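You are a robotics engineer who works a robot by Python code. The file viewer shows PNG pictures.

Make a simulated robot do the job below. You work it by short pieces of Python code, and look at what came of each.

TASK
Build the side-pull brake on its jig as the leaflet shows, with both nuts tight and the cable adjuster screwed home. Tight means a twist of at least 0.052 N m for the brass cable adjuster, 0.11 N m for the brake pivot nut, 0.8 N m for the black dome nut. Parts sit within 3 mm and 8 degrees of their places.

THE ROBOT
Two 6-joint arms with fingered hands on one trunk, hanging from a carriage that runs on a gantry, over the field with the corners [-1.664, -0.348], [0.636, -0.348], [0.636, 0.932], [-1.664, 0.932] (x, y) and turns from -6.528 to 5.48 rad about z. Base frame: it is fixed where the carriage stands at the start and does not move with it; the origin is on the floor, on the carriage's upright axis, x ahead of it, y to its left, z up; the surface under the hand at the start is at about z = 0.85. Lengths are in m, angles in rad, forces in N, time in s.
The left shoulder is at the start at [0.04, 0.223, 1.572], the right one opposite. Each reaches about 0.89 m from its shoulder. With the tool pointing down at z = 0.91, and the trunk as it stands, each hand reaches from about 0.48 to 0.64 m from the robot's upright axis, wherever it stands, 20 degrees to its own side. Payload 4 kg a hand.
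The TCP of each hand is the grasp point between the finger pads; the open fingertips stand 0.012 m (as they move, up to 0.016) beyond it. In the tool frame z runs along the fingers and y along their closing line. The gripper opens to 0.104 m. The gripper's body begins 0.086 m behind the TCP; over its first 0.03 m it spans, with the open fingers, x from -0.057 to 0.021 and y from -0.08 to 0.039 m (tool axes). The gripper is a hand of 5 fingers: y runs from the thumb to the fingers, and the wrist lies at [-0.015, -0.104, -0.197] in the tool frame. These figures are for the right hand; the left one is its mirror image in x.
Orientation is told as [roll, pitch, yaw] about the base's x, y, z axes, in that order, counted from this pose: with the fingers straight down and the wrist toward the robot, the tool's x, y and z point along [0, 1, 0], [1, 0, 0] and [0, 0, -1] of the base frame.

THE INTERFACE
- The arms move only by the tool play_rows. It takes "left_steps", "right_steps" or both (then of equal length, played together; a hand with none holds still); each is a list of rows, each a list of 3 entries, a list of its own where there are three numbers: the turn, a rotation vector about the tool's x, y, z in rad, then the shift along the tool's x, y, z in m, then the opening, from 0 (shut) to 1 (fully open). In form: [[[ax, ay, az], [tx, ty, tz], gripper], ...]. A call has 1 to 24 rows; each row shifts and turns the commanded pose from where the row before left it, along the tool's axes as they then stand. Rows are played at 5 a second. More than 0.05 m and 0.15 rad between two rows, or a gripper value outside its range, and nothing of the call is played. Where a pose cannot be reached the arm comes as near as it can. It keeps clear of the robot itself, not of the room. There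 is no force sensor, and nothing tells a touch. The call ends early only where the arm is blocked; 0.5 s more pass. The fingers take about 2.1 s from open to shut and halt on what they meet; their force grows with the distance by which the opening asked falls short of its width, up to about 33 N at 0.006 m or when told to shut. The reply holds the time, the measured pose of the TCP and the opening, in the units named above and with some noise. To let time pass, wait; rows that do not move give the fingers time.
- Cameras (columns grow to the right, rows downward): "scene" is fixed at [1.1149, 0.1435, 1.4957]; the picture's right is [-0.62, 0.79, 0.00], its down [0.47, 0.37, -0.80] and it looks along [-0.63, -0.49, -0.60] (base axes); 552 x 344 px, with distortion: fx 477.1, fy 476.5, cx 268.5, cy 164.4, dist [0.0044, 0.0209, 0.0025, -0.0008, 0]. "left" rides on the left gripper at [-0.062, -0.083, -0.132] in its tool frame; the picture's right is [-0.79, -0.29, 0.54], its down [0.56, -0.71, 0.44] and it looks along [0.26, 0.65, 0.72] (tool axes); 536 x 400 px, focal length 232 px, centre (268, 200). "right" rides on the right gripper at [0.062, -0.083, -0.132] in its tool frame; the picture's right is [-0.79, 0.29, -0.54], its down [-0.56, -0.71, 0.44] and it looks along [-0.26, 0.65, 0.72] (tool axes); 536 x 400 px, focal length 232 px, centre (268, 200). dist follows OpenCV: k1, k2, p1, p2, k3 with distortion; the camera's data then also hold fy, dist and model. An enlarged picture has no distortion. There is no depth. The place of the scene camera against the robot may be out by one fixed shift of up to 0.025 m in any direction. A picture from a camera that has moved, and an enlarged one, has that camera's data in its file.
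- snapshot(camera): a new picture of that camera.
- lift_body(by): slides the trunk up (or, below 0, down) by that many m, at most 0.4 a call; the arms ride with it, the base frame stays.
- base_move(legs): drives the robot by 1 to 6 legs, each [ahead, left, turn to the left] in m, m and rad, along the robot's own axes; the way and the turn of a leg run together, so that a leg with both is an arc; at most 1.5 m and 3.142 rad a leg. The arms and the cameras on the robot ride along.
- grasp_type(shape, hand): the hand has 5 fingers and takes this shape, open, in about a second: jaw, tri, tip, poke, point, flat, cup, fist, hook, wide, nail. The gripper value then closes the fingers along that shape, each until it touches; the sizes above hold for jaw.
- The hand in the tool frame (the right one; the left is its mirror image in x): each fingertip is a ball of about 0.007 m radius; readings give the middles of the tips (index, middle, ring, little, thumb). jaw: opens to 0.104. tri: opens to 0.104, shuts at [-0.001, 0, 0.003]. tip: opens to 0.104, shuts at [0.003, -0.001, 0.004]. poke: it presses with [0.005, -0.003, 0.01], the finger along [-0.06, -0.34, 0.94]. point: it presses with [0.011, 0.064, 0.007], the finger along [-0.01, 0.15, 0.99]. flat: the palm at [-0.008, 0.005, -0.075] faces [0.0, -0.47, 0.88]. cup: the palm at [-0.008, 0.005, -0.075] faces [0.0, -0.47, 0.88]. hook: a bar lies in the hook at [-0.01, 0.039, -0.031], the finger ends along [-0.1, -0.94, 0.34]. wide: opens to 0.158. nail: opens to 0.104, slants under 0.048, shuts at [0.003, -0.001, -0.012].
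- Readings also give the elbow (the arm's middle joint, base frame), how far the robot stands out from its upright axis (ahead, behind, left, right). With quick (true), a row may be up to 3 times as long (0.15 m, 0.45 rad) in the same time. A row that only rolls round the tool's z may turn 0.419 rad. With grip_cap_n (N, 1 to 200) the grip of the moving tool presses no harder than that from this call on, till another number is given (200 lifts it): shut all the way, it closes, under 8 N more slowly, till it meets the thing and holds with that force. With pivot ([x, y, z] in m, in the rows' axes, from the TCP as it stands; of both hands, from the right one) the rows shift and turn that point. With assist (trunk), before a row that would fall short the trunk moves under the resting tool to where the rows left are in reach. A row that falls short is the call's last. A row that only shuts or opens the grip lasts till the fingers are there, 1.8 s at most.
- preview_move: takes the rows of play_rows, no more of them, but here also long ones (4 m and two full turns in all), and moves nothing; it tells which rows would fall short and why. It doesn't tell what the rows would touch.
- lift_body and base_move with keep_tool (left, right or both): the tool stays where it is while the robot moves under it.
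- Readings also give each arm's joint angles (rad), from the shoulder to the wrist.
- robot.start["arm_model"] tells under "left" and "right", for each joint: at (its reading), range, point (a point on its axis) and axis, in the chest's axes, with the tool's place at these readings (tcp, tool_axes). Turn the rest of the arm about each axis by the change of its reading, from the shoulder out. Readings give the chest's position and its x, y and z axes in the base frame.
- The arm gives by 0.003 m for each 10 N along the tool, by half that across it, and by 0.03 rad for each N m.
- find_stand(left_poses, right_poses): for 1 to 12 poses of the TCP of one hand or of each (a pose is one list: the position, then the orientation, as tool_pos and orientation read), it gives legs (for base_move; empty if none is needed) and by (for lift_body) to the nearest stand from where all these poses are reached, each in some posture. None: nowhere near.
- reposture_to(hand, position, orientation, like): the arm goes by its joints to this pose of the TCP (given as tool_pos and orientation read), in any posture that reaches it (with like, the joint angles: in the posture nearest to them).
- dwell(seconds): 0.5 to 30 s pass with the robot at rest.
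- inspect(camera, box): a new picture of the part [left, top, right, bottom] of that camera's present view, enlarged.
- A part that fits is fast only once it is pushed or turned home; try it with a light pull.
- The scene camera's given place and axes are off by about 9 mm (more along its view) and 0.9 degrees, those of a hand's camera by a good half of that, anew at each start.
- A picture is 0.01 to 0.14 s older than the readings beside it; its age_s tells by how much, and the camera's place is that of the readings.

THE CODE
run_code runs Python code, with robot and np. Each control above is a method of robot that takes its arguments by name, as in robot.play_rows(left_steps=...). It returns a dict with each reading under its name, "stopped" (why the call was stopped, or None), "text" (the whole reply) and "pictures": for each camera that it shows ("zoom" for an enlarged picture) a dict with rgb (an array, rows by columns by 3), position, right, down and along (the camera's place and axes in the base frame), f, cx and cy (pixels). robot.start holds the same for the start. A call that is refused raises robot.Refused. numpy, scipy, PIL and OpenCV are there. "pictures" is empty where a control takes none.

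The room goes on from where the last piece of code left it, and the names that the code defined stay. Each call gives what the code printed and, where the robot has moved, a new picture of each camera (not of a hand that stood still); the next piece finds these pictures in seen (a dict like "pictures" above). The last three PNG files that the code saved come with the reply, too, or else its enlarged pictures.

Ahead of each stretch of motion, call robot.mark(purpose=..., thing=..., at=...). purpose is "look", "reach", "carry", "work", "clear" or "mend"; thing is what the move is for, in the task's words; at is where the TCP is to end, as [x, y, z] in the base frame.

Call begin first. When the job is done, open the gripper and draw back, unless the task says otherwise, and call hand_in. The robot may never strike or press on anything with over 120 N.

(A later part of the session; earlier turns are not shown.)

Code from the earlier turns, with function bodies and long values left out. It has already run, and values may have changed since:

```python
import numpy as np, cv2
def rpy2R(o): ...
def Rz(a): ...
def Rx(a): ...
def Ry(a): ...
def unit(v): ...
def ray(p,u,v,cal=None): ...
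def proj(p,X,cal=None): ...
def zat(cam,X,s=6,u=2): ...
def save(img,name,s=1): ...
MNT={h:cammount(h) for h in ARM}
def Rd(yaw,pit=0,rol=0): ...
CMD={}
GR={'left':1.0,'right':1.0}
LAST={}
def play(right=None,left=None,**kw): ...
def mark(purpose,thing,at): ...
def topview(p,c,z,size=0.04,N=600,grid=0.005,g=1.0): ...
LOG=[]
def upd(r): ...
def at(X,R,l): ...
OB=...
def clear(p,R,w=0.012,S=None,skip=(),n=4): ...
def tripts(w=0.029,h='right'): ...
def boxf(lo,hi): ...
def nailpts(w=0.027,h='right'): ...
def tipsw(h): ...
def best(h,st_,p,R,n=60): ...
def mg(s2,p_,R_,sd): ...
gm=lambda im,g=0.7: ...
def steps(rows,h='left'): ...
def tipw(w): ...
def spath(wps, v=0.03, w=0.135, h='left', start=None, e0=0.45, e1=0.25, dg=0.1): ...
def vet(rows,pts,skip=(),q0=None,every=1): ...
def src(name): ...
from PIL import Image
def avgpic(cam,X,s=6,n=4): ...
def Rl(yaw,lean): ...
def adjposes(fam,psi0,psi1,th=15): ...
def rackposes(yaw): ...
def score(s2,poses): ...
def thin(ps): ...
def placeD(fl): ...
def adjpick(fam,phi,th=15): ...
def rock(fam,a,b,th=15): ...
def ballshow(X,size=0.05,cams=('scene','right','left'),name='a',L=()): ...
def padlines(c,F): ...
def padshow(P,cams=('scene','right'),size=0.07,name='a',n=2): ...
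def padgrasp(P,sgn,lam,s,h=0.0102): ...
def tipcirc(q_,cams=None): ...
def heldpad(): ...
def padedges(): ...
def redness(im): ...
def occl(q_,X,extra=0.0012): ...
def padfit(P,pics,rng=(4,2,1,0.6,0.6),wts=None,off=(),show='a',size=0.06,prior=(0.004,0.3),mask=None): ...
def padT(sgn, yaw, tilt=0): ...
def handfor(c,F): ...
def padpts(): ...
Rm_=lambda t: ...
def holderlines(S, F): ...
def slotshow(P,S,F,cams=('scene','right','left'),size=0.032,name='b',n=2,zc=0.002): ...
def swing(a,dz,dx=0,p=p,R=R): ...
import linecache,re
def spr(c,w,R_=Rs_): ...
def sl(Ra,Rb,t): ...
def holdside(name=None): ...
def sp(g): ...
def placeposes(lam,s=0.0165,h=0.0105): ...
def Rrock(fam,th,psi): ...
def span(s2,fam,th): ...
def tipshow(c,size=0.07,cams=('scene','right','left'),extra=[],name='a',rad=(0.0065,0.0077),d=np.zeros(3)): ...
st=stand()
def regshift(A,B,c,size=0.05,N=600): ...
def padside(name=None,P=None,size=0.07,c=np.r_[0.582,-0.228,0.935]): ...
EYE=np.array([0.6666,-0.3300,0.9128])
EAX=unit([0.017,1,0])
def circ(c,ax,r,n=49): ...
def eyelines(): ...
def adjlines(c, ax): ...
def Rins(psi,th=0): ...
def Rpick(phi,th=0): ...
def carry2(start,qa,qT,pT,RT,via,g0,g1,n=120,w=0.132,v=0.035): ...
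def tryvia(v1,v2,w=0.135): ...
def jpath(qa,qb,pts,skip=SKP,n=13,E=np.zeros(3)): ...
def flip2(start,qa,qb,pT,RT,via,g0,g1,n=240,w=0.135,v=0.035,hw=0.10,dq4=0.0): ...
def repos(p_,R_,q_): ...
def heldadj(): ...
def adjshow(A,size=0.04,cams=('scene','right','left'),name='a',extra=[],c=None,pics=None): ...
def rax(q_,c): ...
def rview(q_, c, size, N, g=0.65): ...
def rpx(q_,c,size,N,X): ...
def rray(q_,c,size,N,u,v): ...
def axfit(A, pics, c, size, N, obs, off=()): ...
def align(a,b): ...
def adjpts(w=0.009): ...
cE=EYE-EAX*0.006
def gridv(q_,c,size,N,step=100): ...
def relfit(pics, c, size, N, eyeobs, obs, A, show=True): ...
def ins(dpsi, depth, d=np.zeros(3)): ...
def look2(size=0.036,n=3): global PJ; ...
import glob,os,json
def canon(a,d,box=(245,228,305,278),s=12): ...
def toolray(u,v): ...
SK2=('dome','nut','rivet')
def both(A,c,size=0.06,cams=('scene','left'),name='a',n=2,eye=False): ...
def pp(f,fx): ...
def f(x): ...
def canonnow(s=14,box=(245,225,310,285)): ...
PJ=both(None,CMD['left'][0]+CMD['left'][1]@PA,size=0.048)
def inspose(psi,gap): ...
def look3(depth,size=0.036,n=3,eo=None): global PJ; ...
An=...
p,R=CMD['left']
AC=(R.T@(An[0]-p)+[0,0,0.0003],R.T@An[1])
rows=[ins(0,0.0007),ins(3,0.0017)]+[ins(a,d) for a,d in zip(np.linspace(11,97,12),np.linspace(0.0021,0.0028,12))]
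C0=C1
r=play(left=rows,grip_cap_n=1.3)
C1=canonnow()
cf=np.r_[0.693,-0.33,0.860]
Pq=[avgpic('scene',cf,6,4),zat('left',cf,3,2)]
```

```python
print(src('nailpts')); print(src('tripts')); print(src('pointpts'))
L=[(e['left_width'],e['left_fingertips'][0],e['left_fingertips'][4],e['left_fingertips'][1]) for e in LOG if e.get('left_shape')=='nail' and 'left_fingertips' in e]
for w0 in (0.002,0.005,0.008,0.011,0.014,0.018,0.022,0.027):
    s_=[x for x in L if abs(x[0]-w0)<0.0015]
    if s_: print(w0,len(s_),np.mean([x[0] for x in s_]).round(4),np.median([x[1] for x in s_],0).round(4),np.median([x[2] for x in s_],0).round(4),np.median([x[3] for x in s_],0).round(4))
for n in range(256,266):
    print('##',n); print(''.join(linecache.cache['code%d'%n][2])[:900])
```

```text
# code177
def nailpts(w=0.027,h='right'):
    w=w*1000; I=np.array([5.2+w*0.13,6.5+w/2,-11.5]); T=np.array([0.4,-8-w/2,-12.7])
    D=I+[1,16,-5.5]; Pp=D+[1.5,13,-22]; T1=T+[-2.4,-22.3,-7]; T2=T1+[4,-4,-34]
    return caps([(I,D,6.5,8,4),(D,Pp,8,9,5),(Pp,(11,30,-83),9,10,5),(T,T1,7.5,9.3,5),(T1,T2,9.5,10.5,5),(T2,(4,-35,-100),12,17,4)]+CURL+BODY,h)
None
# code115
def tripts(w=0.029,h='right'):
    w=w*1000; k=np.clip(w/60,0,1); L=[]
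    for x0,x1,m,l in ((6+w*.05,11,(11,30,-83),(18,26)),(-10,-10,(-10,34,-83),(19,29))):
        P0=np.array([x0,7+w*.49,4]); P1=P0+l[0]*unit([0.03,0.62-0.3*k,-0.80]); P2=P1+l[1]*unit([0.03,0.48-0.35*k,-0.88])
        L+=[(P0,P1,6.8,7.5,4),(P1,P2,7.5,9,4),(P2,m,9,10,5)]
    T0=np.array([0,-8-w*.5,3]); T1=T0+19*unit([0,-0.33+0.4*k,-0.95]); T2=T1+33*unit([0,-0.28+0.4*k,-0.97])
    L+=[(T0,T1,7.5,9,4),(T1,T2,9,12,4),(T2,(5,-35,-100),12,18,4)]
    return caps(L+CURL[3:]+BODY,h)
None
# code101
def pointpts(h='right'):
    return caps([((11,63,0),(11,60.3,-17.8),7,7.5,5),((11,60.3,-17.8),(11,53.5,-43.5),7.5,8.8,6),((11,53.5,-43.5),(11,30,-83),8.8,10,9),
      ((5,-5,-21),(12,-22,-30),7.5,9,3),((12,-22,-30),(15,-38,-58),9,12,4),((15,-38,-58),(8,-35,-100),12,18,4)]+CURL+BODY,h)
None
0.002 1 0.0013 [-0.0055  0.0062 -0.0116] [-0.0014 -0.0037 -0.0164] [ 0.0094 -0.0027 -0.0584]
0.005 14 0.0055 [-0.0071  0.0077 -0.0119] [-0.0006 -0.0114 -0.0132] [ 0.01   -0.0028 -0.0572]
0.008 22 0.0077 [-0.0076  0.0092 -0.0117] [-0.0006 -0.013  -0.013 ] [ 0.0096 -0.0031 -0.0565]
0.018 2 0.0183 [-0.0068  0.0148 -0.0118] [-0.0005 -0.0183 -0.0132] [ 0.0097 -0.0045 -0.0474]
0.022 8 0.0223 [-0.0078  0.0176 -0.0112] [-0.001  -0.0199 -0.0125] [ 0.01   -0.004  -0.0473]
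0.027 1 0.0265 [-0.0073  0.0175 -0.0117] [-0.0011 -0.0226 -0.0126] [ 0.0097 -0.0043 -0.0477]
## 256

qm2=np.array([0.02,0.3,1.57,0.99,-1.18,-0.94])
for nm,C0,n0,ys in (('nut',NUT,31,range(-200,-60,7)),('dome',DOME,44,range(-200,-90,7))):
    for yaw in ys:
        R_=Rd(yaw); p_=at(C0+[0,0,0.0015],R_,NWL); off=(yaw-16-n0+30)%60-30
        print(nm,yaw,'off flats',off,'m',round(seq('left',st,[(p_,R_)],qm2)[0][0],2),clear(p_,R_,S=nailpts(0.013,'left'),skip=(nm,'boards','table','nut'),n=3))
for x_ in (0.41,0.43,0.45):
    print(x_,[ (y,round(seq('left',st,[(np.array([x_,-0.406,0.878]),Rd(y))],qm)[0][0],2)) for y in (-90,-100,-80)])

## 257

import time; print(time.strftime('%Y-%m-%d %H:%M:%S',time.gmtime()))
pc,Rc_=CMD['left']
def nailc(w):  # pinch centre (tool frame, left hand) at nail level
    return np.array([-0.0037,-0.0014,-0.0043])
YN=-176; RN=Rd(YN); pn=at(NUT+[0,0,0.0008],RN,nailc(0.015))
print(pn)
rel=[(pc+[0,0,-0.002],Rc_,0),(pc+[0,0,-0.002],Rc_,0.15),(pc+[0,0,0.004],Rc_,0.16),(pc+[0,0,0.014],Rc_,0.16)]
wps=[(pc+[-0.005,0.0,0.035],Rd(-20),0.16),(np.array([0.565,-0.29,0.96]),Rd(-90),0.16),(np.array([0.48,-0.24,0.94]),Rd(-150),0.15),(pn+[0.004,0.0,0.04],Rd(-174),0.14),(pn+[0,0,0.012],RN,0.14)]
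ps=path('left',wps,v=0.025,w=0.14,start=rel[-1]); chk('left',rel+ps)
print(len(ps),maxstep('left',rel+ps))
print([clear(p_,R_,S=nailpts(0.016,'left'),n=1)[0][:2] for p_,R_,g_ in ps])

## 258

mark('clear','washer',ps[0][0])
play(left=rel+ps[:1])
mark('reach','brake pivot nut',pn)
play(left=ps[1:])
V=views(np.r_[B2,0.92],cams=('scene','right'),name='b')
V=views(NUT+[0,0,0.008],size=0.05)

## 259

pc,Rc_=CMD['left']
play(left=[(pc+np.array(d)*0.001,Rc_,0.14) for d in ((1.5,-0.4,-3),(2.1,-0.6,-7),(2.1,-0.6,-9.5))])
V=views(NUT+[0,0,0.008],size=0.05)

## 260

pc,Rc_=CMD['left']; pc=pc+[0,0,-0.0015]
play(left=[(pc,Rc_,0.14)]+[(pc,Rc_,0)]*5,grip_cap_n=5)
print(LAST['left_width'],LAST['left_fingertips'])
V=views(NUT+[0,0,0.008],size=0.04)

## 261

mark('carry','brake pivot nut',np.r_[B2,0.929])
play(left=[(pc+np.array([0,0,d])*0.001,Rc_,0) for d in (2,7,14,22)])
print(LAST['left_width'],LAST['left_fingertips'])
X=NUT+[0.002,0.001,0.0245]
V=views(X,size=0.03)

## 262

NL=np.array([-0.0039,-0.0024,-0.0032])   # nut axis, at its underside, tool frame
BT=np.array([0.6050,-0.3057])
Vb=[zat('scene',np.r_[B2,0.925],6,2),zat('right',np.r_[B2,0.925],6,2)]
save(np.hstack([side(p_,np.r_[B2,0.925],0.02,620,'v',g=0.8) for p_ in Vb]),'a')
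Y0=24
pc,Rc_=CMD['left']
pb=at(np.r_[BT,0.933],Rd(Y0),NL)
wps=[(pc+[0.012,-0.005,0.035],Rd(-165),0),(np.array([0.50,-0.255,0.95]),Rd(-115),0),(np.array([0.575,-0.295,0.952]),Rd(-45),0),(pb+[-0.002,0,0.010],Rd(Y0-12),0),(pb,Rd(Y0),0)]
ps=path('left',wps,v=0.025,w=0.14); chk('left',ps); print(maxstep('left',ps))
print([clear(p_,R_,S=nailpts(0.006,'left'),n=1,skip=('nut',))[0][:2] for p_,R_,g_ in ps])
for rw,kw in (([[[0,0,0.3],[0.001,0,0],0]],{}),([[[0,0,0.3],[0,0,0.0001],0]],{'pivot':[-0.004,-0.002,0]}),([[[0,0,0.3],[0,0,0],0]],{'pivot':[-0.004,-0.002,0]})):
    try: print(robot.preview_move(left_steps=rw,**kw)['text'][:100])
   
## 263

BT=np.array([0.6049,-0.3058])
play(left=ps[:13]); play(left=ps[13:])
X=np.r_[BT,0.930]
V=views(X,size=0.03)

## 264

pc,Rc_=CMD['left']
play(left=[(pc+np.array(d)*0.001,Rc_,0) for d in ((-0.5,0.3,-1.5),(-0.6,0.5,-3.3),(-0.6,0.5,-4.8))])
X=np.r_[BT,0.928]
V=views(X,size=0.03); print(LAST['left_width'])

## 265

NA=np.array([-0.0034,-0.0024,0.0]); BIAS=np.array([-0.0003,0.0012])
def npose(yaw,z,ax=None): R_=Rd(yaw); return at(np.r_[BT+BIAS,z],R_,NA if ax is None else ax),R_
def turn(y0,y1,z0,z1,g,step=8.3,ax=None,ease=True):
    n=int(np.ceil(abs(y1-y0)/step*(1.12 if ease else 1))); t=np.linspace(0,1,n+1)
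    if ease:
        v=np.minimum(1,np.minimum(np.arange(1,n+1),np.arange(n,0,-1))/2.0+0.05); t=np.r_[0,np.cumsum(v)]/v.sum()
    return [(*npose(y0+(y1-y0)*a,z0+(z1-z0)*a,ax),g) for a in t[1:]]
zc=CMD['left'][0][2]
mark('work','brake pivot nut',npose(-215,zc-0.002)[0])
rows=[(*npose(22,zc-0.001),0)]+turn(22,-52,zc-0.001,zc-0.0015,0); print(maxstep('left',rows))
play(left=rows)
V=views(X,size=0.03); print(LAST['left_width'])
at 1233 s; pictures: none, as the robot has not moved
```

```python
idx=[i for i,e in enumerate(LOG) if e.get('left_shape')=='nail']
print([(i,LOG[i].get('time_s'),LOG[i]['left_width']) for i in idx])
J={}
for f in glob.glob('pics/*.json'):
    J[os.path.basename(f)[:-5]]=json.load(open(f))
print(list(J.items())[0])
```

```text
[(79, 145.4, 0.0976), (102, 245.8, 0.1009), (103, 251.1, 0.0265), (104, 252.4, 0.0203), (105, 253.1, 0.0204), (106, 254.9, 0.0076), (107, 256.3, 0.0075), (108, 258.2, 0.0078), (109, 258.7, 0.0078), (110, 260.0, 0.0078), (111, 263.2, 0.0161), (124, 292.7, 0.0942), (125, 298.2, 0.0941), (126, 304.5, 0.0941), (127, 309.1, 0.0941), (128, 314.8, 0.0903), (129, 319.7, 0.0951), (130, 324.1, 0.0951), (131, 328.7, 0.0951), (132, 332.1, 0.0957), (133, 335.1, 0.0982), (134, 338.4, 0.0191), (135, 339.2, 0.0199), (136, 341.2, 0.0091), (137, 342.7, 0.009), (138, 344.8, 0.0085), (139, 345.8, 0.0085), (140, 347.1, 0.0085), (141, 349.2, 0.0158), (142, 354.4, 0.0157), (143, 355.2, 0.0157), (144, 357.0, 0.0062), (145, 358.3, 0.006), (146, 361.4, 0.0048), (147, 364.7, 0.0037), (148, 365.7, 0.004), (149, 368.4, 0.0), (150, 370.7, 0.0403), (365, 877.1, 0.098), (366, 880.2, 0.0175), (367, 881.4, 0.0163), (368, 883.1, 0.0082), (369, 884.3, 0.0065), (370, 887.2, 0.0064), (371, 888.1, 0.0064), (372, 889.9, 0.007), (373, 891.6, 0.0071), (374, 893.2, 0.0208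), (375, 896.9, 0.0219), (376, 898.8, 0.0052), (377, 903.2, 0.0058), (378, 908.7, 0.0225), (379, 911.0, 0.0061), (380, 915.4, 0.0071), (381, 920.7, 0.0233), (382, 922.8, 0.0066), (383, 927.3, 0.0057), (384, 932.7, 0.0232), (385, 935.2, 0.0068), (386, 939.7, 0.0067), (387, 944.9, 0.0223), (388, 947.4, 0.0057), (389, 951.8, 0.0048), (390, 957.3, 0.0215), (391, 959.5, 0.009), (392, 963.9, 0.008), (393, 969.0, 0.0226), (394, 971.5, 0.0067), (395, 976.1, 0.0069), (396, 981.3, 0.0239), (397, 983.4, 0.0067), (398, 985.8, 0.0013), (399, 987.3, 0.0251), (400, 989.8, 0.0755)]
('1831_scene', {'position': [1.1149, 0.1435, 1.4957], 'right': [-0.6161, 0.7876, 0.0], 'down': [0.4701, 0.3677, -0.8024], 'along': [-0.632, -0.4944, -0.5968], 'f': 477.1, 'cx': 268.5, 'cy': 164.4, 'fy': 476.5, 'dist': [0.0044, 0.0209, 0.0025, -0.0008, 0], 'model': 'radial', 'age_s': 0.092})
at 1233 s; pictures: none, as the robot has not moved
```

```python
def after(i,n=30):
    pos=LOG[i]['cams']['left']['position']
    ks=[int(k.split('_')[0]) for k,v in J.items() if k.endswith('left') and np.allclose(v['position'],pos,atol=1e-5)]
    k0=min(ks); return [k for k in sorted(J,key=lambda k:int(k.split('_')[0])) if k.endswith('zoom') and k0<int(k.split('_')[0])<k0+n]
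for i in (107,137):
    ks=after(i,22); print(i,ks); ims=[gm(cv2.resize(np.array(Image.open('pics/%s.png'%k).convert('RGB')),(620,440)),0.7) for k in ks[:3]]
    save(np.hstack(ims),'a' if i==107 else 'b')
```

```text
Traceback (most recent call last):
  File "code798", line 6, in <module>
    ks=after(i,22); print(i,ks); ims=[gm(cv2.resize(np.array(Image.open('pics/%s.png'%k).convert('RGB')),(620,440)),0.7) for k in ks[:3]]
  File "code798", line 2, in after
    pos=LOG[i]['cams']['left']['position']
        ~~~~~~~~~~~~~~^^^^^^^^
KeyError: 'left'
at 1233 s; pictures: none, as the robot has not moved
```

```python
def near(i):
    p_=np.array(LOG[i]['left_tool_pos']); R_=rpy2R(LOG[i]['left_orientation']); c=p_+R_@MNT['left'][0]
    return sorted([k for k,v in J.items() if np.linalg.norm(np.array(v['position'])-c)<0.005 and np.dot(v['along'],R_@MNT['left'][1][:,2])>0.999],key=lambda k:int(k.split('_')[0]))
for i in (107,137,142): print(i,near(i))
def zs(k0,n=14): return [k for k in sorted(J,key=lambda k:int(k.split('_')[0])) if k.endswith('zoom') and k0<=int(k.split('_')[0])<k0+n]
for i,nm in ((107,'a'),(137,'b')):
    ks=zs(int(near(i)[0].split('_')[0])); print(ks)
    save(np.hstack([gm(cv2.resize(np.array(Image.open('pics/%s.png'%k).convert('RGB')),(620,440)),0.7) for k in ks[:3]]),nm)
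```

```text
107 ['961_left', '966_left', '967_left', '968_left', '969_zoom', '1218_left', '1219_left', '1220_zoom', '1223_left']
137 ['961_left', '966_left', '967_left', '968_left', '969_zoom', '1218_left', '1219_left', '1220_zoom', '1223_left']
142 ['1261_left', '1268_left', '1269_zoom', '1272_left']
['963_zoom', '965_zoom', '969_zoom', '973_zoom']
['963_zoom', '965_zoom', '969_zoom', '973_zoom']
at 1233 s; pictures: a.png, b.png
```

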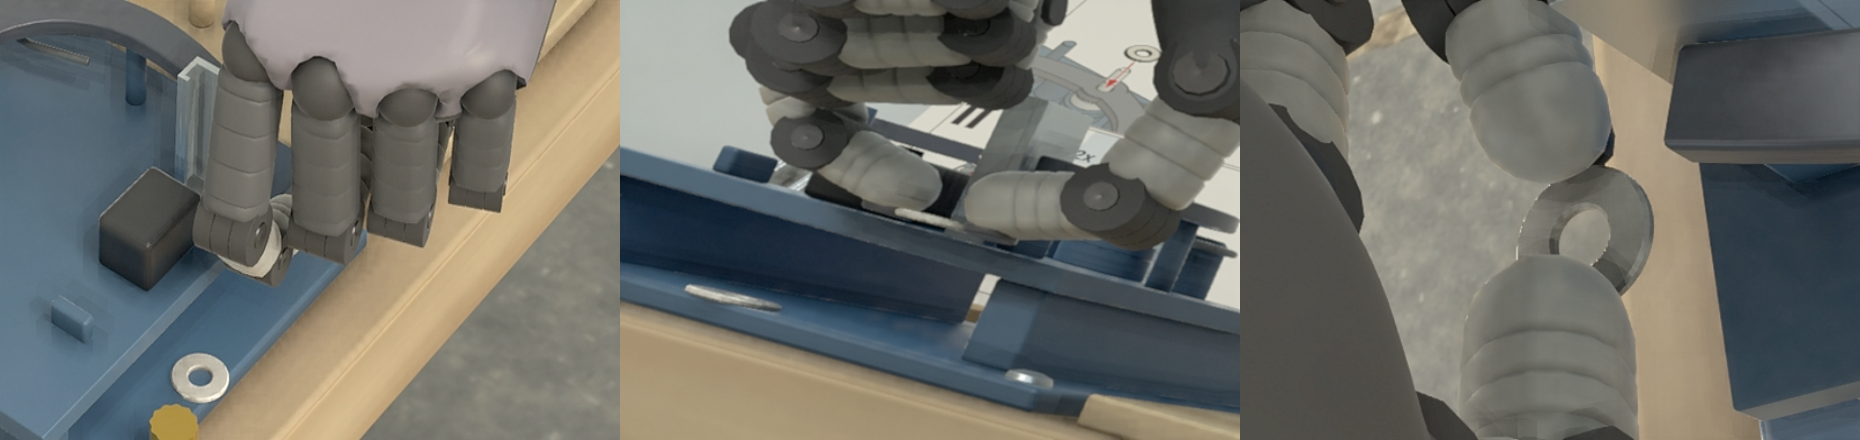

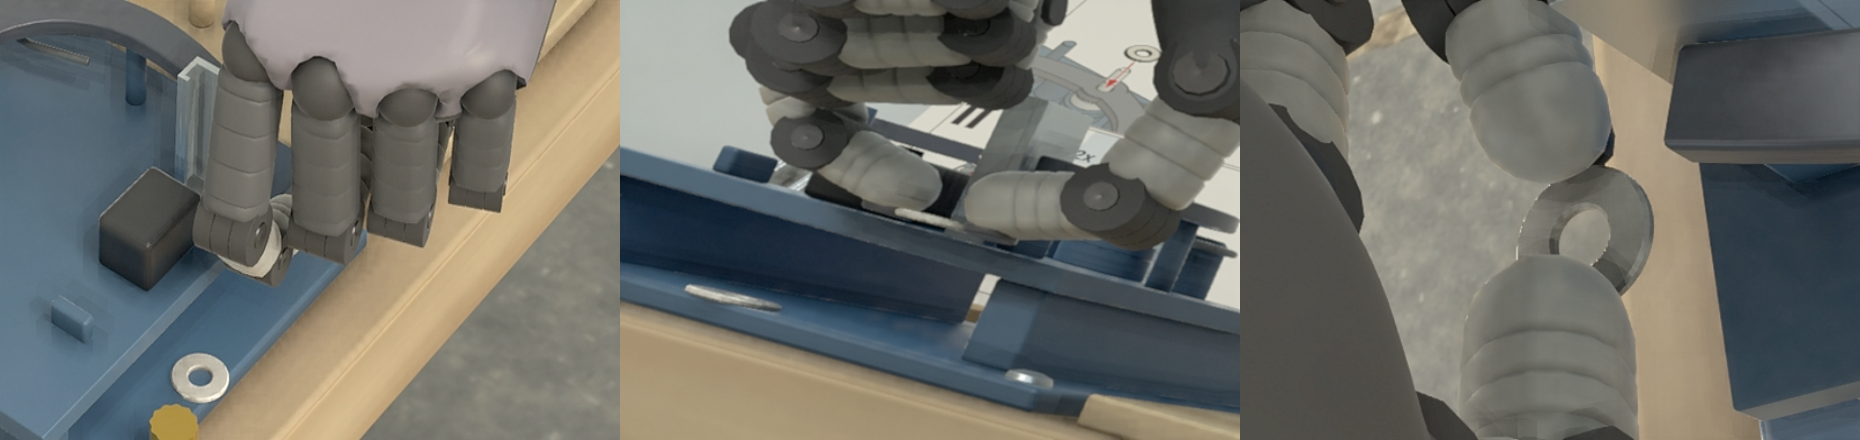

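```python
offs=np.array([1268-950,298])-rpx(Pq[1],cf,0.07,950,ray(Pq[0],*proj(Pq[0],rray(Pq[0],cf,0.07,950,447,310)[0]+rray(Pq[0],cf,0.07,950,447,310)[1]))[0]*0+ (lambda o,d:o+d*(0.8585-o[2])/d[2])(*rray(Pq[0],cf,0.07,950,447,310)))[0] if False else None
o,d=rray(Pq[0],cf,0.07,950,447,310); RV=o+d*(0.8583-o[2])/d[2]; off=np.array([318,297])-rpx(Pq[1],cf,0.07,950,RV)[0]; print(RV,off)
AF,AXF=axfit((np.array([0.6944,-0.332,0.8605]),np.array([0,1.,0])),Pq,cf,0.07,950,[(0,0.0061,524,518),(0,0.0172,623,599),(1,0.0061,526-off[0],500-off[1]),(1,0.0172,668-off[0],552-off[1])]); print(AF,AXF)
for z in (0.8595,0.8605,0.8615):
    o,d=rray(Pq[0],cf,0.07,950,524,518); print(z,(o+d*(z-o[2])/d[2]).round(4))
# nail pinch frame: head middle 5.9 mm beyond the tips' middles
PN=np.array([-0.0040,-0.0018,-0.0066]); uu=unit([-0.0070,0.0222,0.001]); zz_=unit(np.array([0,0,1.])-uu*uu[2]); GN=np.stack([np.cross(uu,zz_),uu,zz_],1)
def Rn(psi,th=0,yaw=0): return Rz(np.radians(yaw))@Ry(np.radians(psi))@Rx(np.radians(th))@Rd(180)@GN.T
for dy in (0,-0.010,-0.016,-0.020):
  for yaw in (0,12):
    for th in (0,12):
        R_=Rn(0,th,yaw); p_=at(np.array([0.6944,-0.332+dy,0.8605]),R_,PN); print(dy,yaw,th,clear(p_,R_,S=nailpts(0.02,'left'),skip=SK2+('boards','base','table'),n=3))
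```

```text
[ 0.6816 -0.3461  0.8583] [-26.7238  -7.8031]
d [-0.55  2.42  0.39] off [] res [ 0.03 -0.01  0.1  -0.11 -0.05  0.02 -0.04  0.14]
[ 0.6938 -0.3296  0.8609] [0.0093 1.     0.0036]
0.8595 [ 0.693  -0.3246  0.8595]
0.8605 [ 0.6937 -0.3238  0.8605]
0.8615 [ 0.6943 -0.323   0.8615]
0 0 0 [(-9.2, 'plate', 5), (-7.0, 'rails', 2), (-1.4, 'eye', 11)]
0 0 12 [(-5.8, 'plate', 5), (-5.1, 'rails', 2), (9.5, 'eye', 11)]
0 12 0 [(-1.9, 'plate', 5), (-1.2, 'rails', 2), (5.3, 'eye', 11)]
0 12 12 [(0.7, 'rails', 1), (1.5, 'plate', 5), (16.5, 'eye', 11)]
-0.01 0 0 [(0.6, 'plate', 5), (3.0, 'rails', 2), (8.0, 'eye', 11)]
-0.01 0 12 [(4.1, 'plate', 5), (4.4, 'rails', 1), (19.4, 'eye', 11)]
-0.01 12 0 [(6.7, 'plate', 1), (7.9, 'rails', 1), (14.6, 'eye', 12)]
-0.01 12 12 [(8.4, 'plate', 1), (9.4, 'rails', 1), (26.5, 'eye', 11)]
-0.016 0 0 [(6.6, 'plate', 5), (8.7, 'rails', 1), (13.8, 'eye', 12)]
-0.016 0 12 [(9.3, 'plate', 1), (10.2, 'rails', 1), (25.3, 'eye', 11)]
-0.016 12 0 [(11.7, 'plate', 1), (13.6, 'rails', 1), (20.2, 'eye', 12)]
-0.016 12 12 [(13.4, 'plate', 1), (14.8, 'rails', 0), (32.5, 'eye', 11)]
-0.02 0 0 [(10.6, 'plate', 5), (12.6, 'rails', 1), (17.5, 'eye', 12)]
-0.02 0 12 [(12.7, 'plate', 1), (14.1, 'rails', 1), (29.3, 'eye', 11)]
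-0.02 12 0 [(15.3, 'plate', 1), (17.3, 'rails', 0), (24.0, 'eye', 12)]
-0.02 12 12 [(16.7, 'plate', 0), (18.4, 'rails', 0), (33.4, 'sp1', 63)]
at 1233 s; pictures: none, as the robot has not moved
```

```python
AF=np.array([0.6938,-0.3297,0.8607]); OB['rails2']=boxf([0.655,-0.3357,0.856],[0.6665,-0.22,0.877])
RN_=Rn(-4,8,14); pN=at(AF+[0.001,-0.001,0.0],RN_,PN+[0,0,-0.0011])
print(pN,[(x[0],x[1].round(2).tolist()) for x in best('left',st,pN,RN_,n=4)[:2]])
for d in ([0,0,0],[0,-0.008,0.0005],[0,-0.018,0.002],[0,-0.022,0.012],[0,-0.022,0.03],[0,-0.022,0.06]):
    print(d,clear(pN+d,RN_,S=nailpts(0.019,'left'),skip=SK2,n=5))
p,R=CMD['left']; ps_=pN+[-0.004,-0.022,0.078]; print('open',clear(ps_,RN_,S=tripts(0.104,'left'),skip=SK2,n=3),clear(ps_,RN_,S=nailpts(0.06,'left'),skip=SK2,n=3))
for th in (0,10):
    q=np.array([0.17,0.22,1.3,-0.1,-1.55,-0.9]); o=[]
    for psi in range(-80,41,10):
        R_=Rn(psi,th,-1); p_=at(EYE-EAX*0.015,R_,PN); a,q1=mg(st,p_,R_,q); q=q1 if a>-1 else q; c=clear(p_,R_,S=nailpts(0.010,'left'),skip=SK2,n=1)[0]; o.append((psi,round(float(a),2),c[0],c[1]))
    print(th,o)
```

```text
[ 0.6953 -0.3339  0.8525] [(0.85, [-0.09, 0.68, 1.28, 1.29, -0.96, -0.97]), (0.79, [-0.04, 0.69, 0.82, -1.55, 0.94, 1.66])]
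[0, 0, 0] [(-0.3, 'rails', 2), (0.1, 'rails2', 2), (0.9, 'plate', 5), (1.0, 'base', 0), (1.5, 'boards', 14)]
[0, -0.008, 0.0005] [(1.5, 'base', 0), (2.0, 'boards', 14), (6.7, 'rails', 1), (7.2, 'rails2', 1), (7.4, 'plate', 1)]
[0, -0.018, 0.002] [(3.1, 'base', 0), (3.5, 'boards', 14), (9.2, 'table', 0), (14.2, 'plate', 0), (15.8, 'rails', 0)]
[0, -0.022, 0.012] [(13.5, 'boards', 14), (13.7, 'base', 0), (14.6, 'plate', 0), (19.2, 'table', 0), (19.3, 'rails', 0)]
[0, -0.022, 0.03] [(17.3, 'plate', 0), (22.8, 'rails', 0), (24.7, 'rails2', 0), (26.0, 'eye', 0), (28.2, 'silver', 0)]
[0, -0.022, 0.06] [(23.5, 'eye', 0), (25.0, 'silver', 0), (39.6, 'plate', 0), (40.8, 'pinA', 2), (44.3, 'rails', 0)]
open [(43.3, 'silver', 0), (45.6, 'eye', 0), (46.5, 'pinA', 0)] [(36.1, 'eye', 0), (38.2, 'silver', 0), (44.8, 'pinA', 0)]
0 [(-80, 0.24, 1.8, 'plate'), (-70, 0.28, 4.2, 'plate'), (-60, 0.35, 7.4, 'plate'), (-50, 0.43, 8.8, 'eye'), (-40, 0.54, 8.5, 'eye'), (-30, 0.65, 8.2, 'eye'), (-20, 0.77, 8.1, 'eye'), (-10, 0.86, 8.2, 'eye'), (0, 0.93, 8.5, 'eye'), (10, 0.96, 8.8, 'eye'), (20, 0.77, 9.0, 'eye'), (30, 0.42, 9.0, 'eye'), (40, -1.0, 8.8, 'eye')]
10 [(-80, 0.26, 5.2, 'plate'), (-70, 0.3, 6.3, 'plate'), (-60, 0.36, 8.4, 'plate'), (-50, 0.44, 9.7, 'eye'), (-40, 0.48, 9.4, 'eye'), (-30, 0.55, 9.1, 'eye'), (-20, 0.64, 9.0, 'eye'), (-10, 0.73, 9.1, 'eye'), (0, 0.78, 9.4, 'eye'), (10, 0.75, 9.7, 'eye'), (20, 0.57, 9.9, 'eye'), (30, -1.0, 9.9, 'eye'), (40, -1.0, 9.7, 'eye')]
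at 1233 s; pictures: none, as the robot has not moved
```

```python
p,R=CMD['left']; ps_=pN+[-0.006,-0.022,0.072]
rows=spath([(ps_,RN_,0.3)],v=0.012,w=0.12,dg=0.1); vet(rows,lambda g:tipw(g*0.104),skip=SK2)
mark('mend','brass cable adjuster, picked up again with the nails',pN); play(left=rows,grip_cap_n=5)
upd(robot.grasp_type(shape='nail',hand='left')); GR['left']=1.0
rows=spath([(pN+[-0.002,-0.022,0.045],RN_,0.42),(pN+[0,-0.021,0.02],RN_,0.2),(pN+[0,-0.018,0.008],RN_,0.185)],v=0.012,dg=0.095); rows+=[rows[-1]]
pts=lambda g:nailpts(g*0.104,'left') if g<0.46 else tripts(g*0.104,'left')
vet(rows,pts,skip=SK2); assert min(clear(a,b_,S=pts(min(1,c+0.15)),skip=SK2,n=1)[0][0] for a,b_,c in rows)>3
r=play(left=rows); print(np.array(LAST['left_fingertips'])[[0,4]]); T=tipsw('left')[[0,4]]; print((T-AF)*1000)
AXF=unit([0.005,1,0]); PJ=both((AF,AXF),AF+[0,-0.008,0.005],size=0.07)
```

```text
7 rows, step [0.005 0.117] min margin 0.62 q end [-0.14  0.81  1.5   1.31 -1.   -0.76]
  clear [(10.4, 'eye'), (12.4, 'eye'), (15.1, 'eye'), (18.1, 'eye'), (20.9, 'eye'), (22.8, 'eye'), (23.7, 'eye')]
left t=1235.2 pos [ 0.6886 -0.3565  0.9236] rpy [  -7.3    3.6 -148.3] w 0.0304 err mm [-0.7 -0.6 -0.9] deg [-0.02  0.29 -0.04] q [-0.13  0.81  1.48  1.32 -1.   -0.77] zc 1.4728
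13 rows, step [0.01 0.  ] min margin 0.85 q end [-0.04  0.68  1.24  1.28 -0.99 -0.98]
  clear [(41.7, 'silver'), (39.2, 'silver'), (36.6, 'silver'), (33.5, 'plate'), (28.6, 'plate'), (23.5, 'plate'), (26.2, 'eye'), (21.9, 'plate'), (15.5, 'plate'), (13.2, 'plate'), (11.8, 'plate'), (9.1, 'base'), (9.1, 'base')]
left t=1239.8 pos [ 0.6927 -0.3502  0.8611] rpy [  -7.2    3.7 -148.5] w 0.0206 err mm [-2.6  1.7  0.6] deg [-0.08  0.2  -0.18] q [-0.03  0.68  1.24  1.29 -1.   -0.98] zc 1.4728
[[-0.0071  0.0154 -0.0124]
 [-0.001  -0.0189 -0.0131]]
[[-17.7942 -24.2653  12.5376]
 [ 14.5965 -11.5965  14.6664]]
at 1240 s; pictures: scene, left, a.png
```

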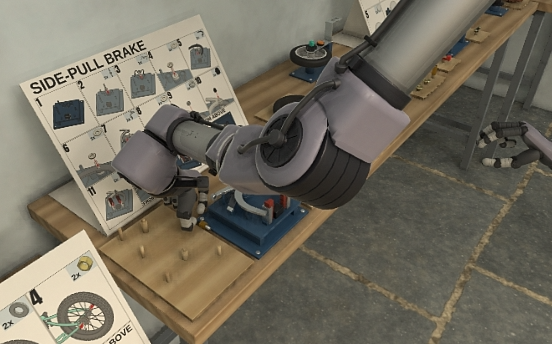

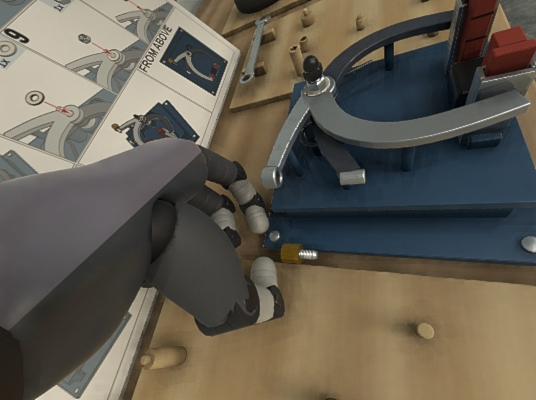

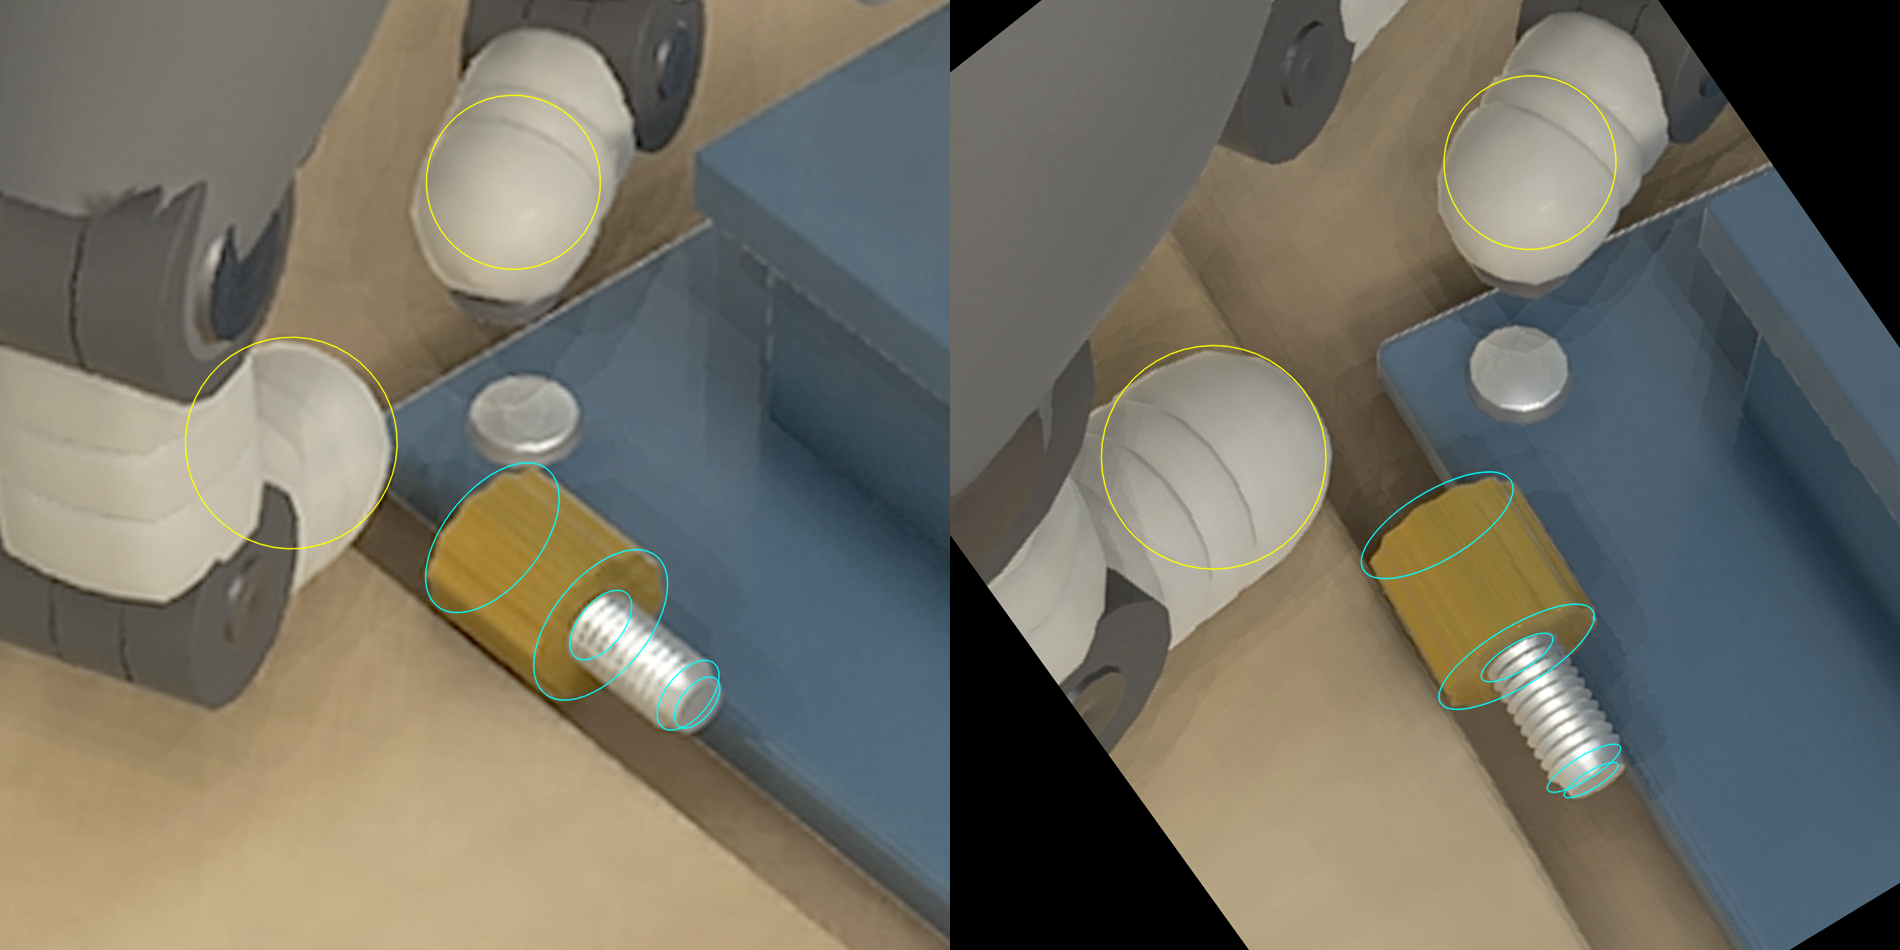

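```python
p,R=CMD['left']
D=[([0.0012,0.002,-0.004],0.18),([0.002,0.005,-0.0075],0.175),([0.002,0.009,-0.0084],0.17),([0.002,0.013,-0.0086],0.17),([0.002,0.016,-0.0086],0.17),([0.002,0.0172,-0.0086],0.17),([0.002,0.0172,-0.0086],0.17)]
rows=[(p+d,R,g) for d,g in D]; r=play(left=rows); print(np.array(LAST['left_fingertips'])[[0,4]]); T=tipsw('left')[[0,4]]; print((T-AF)*1000)
PJ=both((AF,AXF),AF+[-0.003,-0.002,0.004],size=0.06)
```

```text
left t=1241.4 pos [ 0.697  -0.3342  0.8521] rpy [  -7.2    3.7 -148.4] w 0.0184 err mm [-0.4  0.5  0.3] deg [-0.09  0.17 -0.15] q [-0.08  0.68  1.26  1.3  -0.96 -0.99] zc 1.4728
[[-0.0066  0.0157 -0.0112]
 [-0.0009 -0.017  -0.0134]]
[[-13.5389  -8.7216   2.3479]
 [ 17.2902   3.253    5.9252]]
at 1241 s; pictures: scene, left, a.png
```

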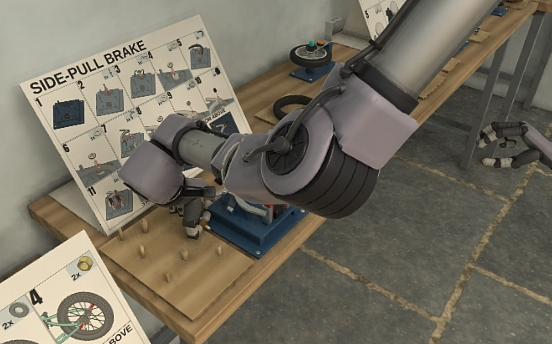

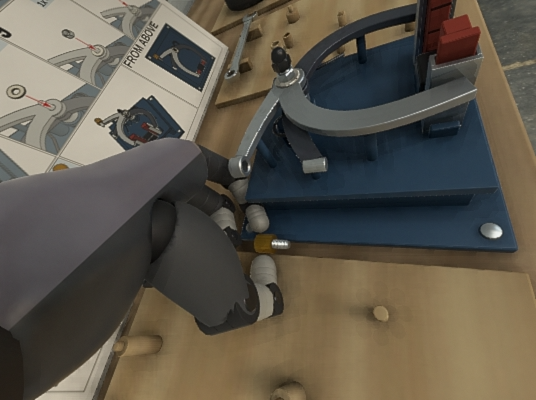

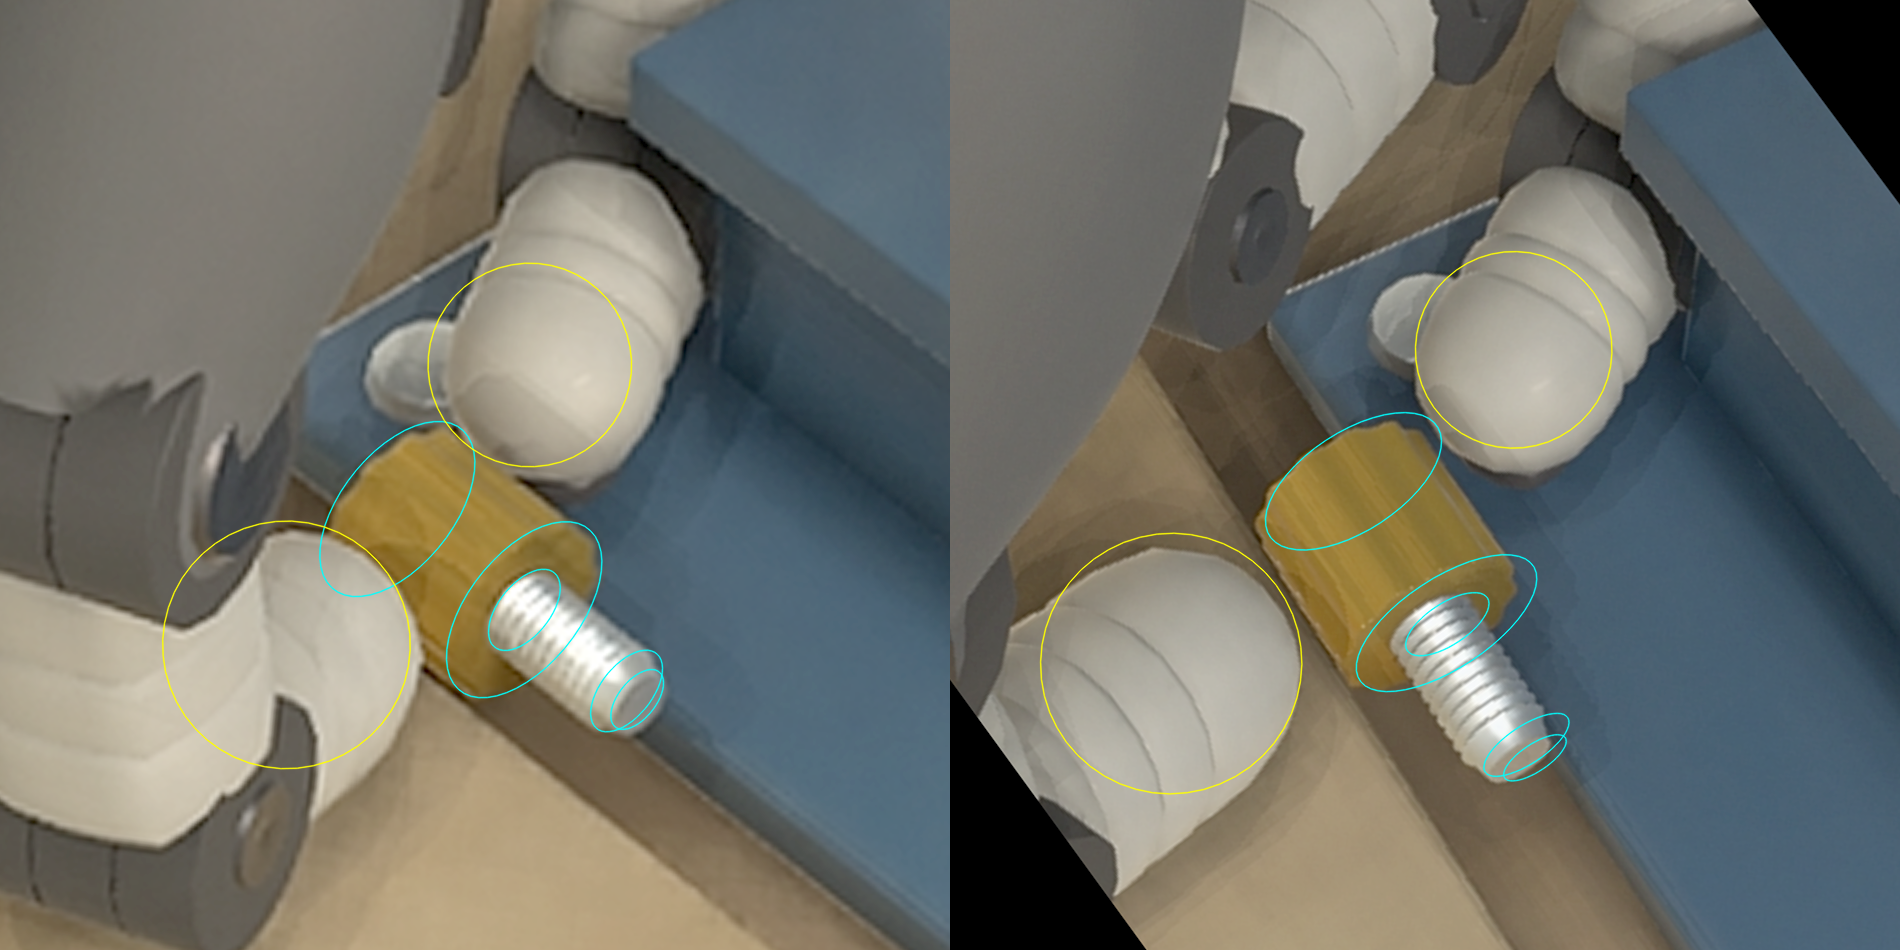

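```python
import linecache
for n in ('both','adjshow','nailpts','play','spath','vet','clear','look2','relfit','ins','inspose','canonnow','axfit','rview','align','tipshow'):
    try: src(n)
    except Exception as e: print(n,e)
PJ=both((AF,AXF),AF+[-0.003,-0.002,0.004],size=0.06)
```

```text
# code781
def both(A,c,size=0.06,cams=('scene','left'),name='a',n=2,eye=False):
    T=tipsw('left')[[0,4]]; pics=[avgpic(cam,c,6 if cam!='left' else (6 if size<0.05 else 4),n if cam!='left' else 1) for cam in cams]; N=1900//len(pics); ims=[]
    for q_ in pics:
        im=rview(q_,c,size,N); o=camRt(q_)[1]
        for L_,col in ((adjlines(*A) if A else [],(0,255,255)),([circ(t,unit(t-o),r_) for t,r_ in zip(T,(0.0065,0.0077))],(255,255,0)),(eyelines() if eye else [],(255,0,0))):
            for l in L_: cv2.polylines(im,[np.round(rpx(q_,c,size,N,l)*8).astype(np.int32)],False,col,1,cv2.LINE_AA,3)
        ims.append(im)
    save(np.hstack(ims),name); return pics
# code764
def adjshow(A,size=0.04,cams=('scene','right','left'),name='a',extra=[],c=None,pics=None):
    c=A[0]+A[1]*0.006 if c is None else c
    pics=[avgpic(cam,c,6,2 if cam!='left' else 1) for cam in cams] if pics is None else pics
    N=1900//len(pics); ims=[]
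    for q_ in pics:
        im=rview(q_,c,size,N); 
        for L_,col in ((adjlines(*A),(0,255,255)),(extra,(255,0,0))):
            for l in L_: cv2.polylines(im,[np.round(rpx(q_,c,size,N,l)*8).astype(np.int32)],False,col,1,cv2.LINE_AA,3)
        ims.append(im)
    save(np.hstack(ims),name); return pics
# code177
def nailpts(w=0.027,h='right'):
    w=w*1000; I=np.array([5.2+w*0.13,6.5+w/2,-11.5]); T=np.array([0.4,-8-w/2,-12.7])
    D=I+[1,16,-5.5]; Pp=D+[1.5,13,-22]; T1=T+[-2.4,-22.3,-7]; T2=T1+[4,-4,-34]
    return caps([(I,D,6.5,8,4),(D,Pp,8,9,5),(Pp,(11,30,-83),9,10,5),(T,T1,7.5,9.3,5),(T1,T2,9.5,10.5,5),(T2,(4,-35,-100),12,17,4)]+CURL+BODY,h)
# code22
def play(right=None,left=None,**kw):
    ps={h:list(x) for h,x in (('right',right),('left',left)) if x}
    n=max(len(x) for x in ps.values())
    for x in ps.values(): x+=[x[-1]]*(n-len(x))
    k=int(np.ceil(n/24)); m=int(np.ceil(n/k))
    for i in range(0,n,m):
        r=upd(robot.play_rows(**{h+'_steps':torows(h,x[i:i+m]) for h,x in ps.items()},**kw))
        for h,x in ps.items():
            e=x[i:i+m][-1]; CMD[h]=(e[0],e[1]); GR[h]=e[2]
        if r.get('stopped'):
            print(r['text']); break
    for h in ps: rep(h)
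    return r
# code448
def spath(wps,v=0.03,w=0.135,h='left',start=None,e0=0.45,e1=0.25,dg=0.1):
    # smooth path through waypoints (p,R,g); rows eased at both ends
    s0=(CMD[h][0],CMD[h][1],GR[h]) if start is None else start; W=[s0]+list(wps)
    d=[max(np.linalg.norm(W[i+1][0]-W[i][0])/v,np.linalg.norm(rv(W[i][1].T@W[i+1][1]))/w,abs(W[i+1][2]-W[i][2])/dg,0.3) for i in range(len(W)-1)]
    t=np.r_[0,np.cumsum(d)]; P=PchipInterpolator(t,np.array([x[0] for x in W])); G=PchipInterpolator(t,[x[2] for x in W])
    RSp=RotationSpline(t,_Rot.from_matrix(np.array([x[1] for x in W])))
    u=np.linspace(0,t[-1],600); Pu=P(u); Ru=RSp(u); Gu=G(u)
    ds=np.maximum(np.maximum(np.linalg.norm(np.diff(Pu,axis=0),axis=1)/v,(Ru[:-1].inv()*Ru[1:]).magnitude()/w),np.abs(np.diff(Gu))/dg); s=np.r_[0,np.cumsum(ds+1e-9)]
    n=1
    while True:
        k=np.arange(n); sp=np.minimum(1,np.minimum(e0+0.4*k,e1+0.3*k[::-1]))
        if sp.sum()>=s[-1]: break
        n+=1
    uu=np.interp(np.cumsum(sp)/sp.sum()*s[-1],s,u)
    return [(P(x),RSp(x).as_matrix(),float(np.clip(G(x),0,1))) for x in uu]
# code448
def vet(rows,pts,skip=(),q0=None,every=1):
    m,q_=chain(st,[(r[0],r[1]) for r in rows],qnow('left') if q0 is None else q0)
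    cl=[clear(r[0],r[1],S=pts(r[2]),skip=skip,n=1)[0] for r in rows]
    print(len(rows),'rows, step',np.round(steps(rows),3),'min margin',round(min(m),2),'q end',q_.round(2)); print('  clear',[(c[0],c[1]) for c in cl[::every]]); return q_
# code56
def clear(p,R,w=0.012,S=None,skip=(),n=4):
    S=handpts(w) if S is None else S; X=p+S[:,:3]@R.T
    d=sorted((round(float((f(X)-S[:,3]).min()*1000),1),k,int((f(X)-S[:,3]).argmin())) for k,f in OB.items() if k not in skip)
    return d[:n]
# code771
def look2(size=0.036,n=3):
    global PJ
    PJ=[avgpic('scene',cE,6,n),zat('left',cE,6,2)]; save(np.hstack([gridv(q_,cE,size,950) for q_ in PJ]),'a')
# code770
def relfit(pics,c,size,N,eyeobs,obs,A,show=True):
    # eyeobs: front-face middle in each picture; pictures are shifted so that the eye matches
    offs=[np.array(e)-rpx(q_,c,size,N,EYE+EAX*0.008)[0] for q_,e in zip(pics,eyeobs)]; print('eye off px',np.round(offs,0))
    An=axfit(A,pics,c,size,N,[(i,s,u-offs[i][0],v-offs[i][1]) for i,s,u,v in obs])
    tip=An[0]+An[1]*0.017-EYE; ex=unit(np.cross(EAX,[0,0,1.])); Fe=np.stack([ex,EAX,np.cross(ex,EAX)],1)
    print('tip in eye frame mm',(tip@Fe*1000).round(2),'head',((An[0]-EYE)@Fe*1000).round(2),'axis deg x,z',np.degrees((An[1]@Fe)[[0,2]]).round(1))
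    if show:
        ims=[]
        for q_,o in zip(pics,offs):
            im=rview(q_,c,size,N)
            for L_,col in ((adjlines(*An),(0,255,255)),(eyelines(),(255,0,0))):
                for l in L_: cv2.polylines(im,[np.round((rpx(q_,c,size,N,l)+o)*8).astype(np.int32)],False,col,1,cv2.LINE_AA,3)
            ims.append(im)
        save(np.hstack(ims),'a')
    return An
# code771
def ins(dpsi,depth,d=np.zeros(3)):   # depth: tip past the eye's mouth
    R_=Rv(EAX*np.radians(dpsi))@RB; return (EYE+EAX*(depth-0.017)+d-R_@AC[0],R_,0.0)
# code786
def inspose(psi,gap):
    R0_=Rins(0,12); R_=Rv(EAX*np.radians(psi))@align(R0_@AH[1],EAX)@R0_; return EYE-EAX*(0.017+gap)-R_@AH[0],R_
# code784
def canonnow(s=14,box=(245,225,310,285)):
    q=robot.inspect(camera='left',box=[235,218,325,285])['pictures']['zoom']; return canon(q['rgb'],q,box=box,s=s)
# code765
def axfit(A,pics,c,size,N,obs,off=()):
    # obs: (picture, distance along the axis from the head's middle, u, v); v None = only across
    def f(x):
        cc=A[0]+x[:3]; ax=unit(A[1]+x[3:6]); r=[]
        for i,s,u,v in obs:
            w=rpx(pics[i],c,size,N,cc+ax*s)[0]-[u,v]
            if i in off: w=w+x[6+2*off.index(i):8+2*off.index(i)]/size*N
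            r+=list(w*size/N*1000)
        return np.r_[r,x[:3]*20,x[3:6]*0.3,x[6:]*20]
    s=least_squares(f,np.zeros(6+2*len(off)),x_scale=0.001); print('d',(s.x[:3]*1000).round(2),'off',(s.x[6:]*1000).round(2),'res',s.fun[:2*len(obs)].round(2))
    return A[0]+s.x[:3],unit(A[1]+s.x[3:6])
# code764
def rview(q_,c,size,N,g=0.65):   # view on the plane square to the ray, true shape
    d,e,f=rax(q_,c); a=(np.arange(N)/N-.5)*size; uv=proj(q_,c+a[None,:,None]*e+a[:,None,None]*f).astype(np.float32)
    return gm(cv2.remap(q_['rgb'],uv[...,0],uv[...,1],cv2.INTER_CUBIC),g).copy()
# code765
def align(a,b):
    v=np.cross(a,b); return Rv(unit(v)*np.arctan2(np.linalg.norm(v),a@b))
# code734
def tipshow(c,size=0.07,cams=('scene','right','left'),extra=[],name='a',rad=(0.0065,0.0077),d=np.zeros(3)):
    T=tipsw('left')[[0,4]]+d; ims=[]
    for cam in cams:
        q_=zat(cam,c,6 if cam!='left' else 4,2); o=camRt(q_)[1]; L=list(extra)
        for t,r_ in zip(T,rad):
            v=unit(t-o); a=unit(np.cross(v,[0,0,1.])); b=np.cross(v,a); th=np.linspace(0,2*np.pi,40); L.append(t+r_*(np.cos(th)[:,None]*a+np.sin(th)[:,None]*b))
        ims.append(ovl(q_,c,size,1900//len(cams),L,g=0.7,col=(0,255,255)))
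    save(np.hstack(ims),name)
at 1241 s; pictures: a.png
```

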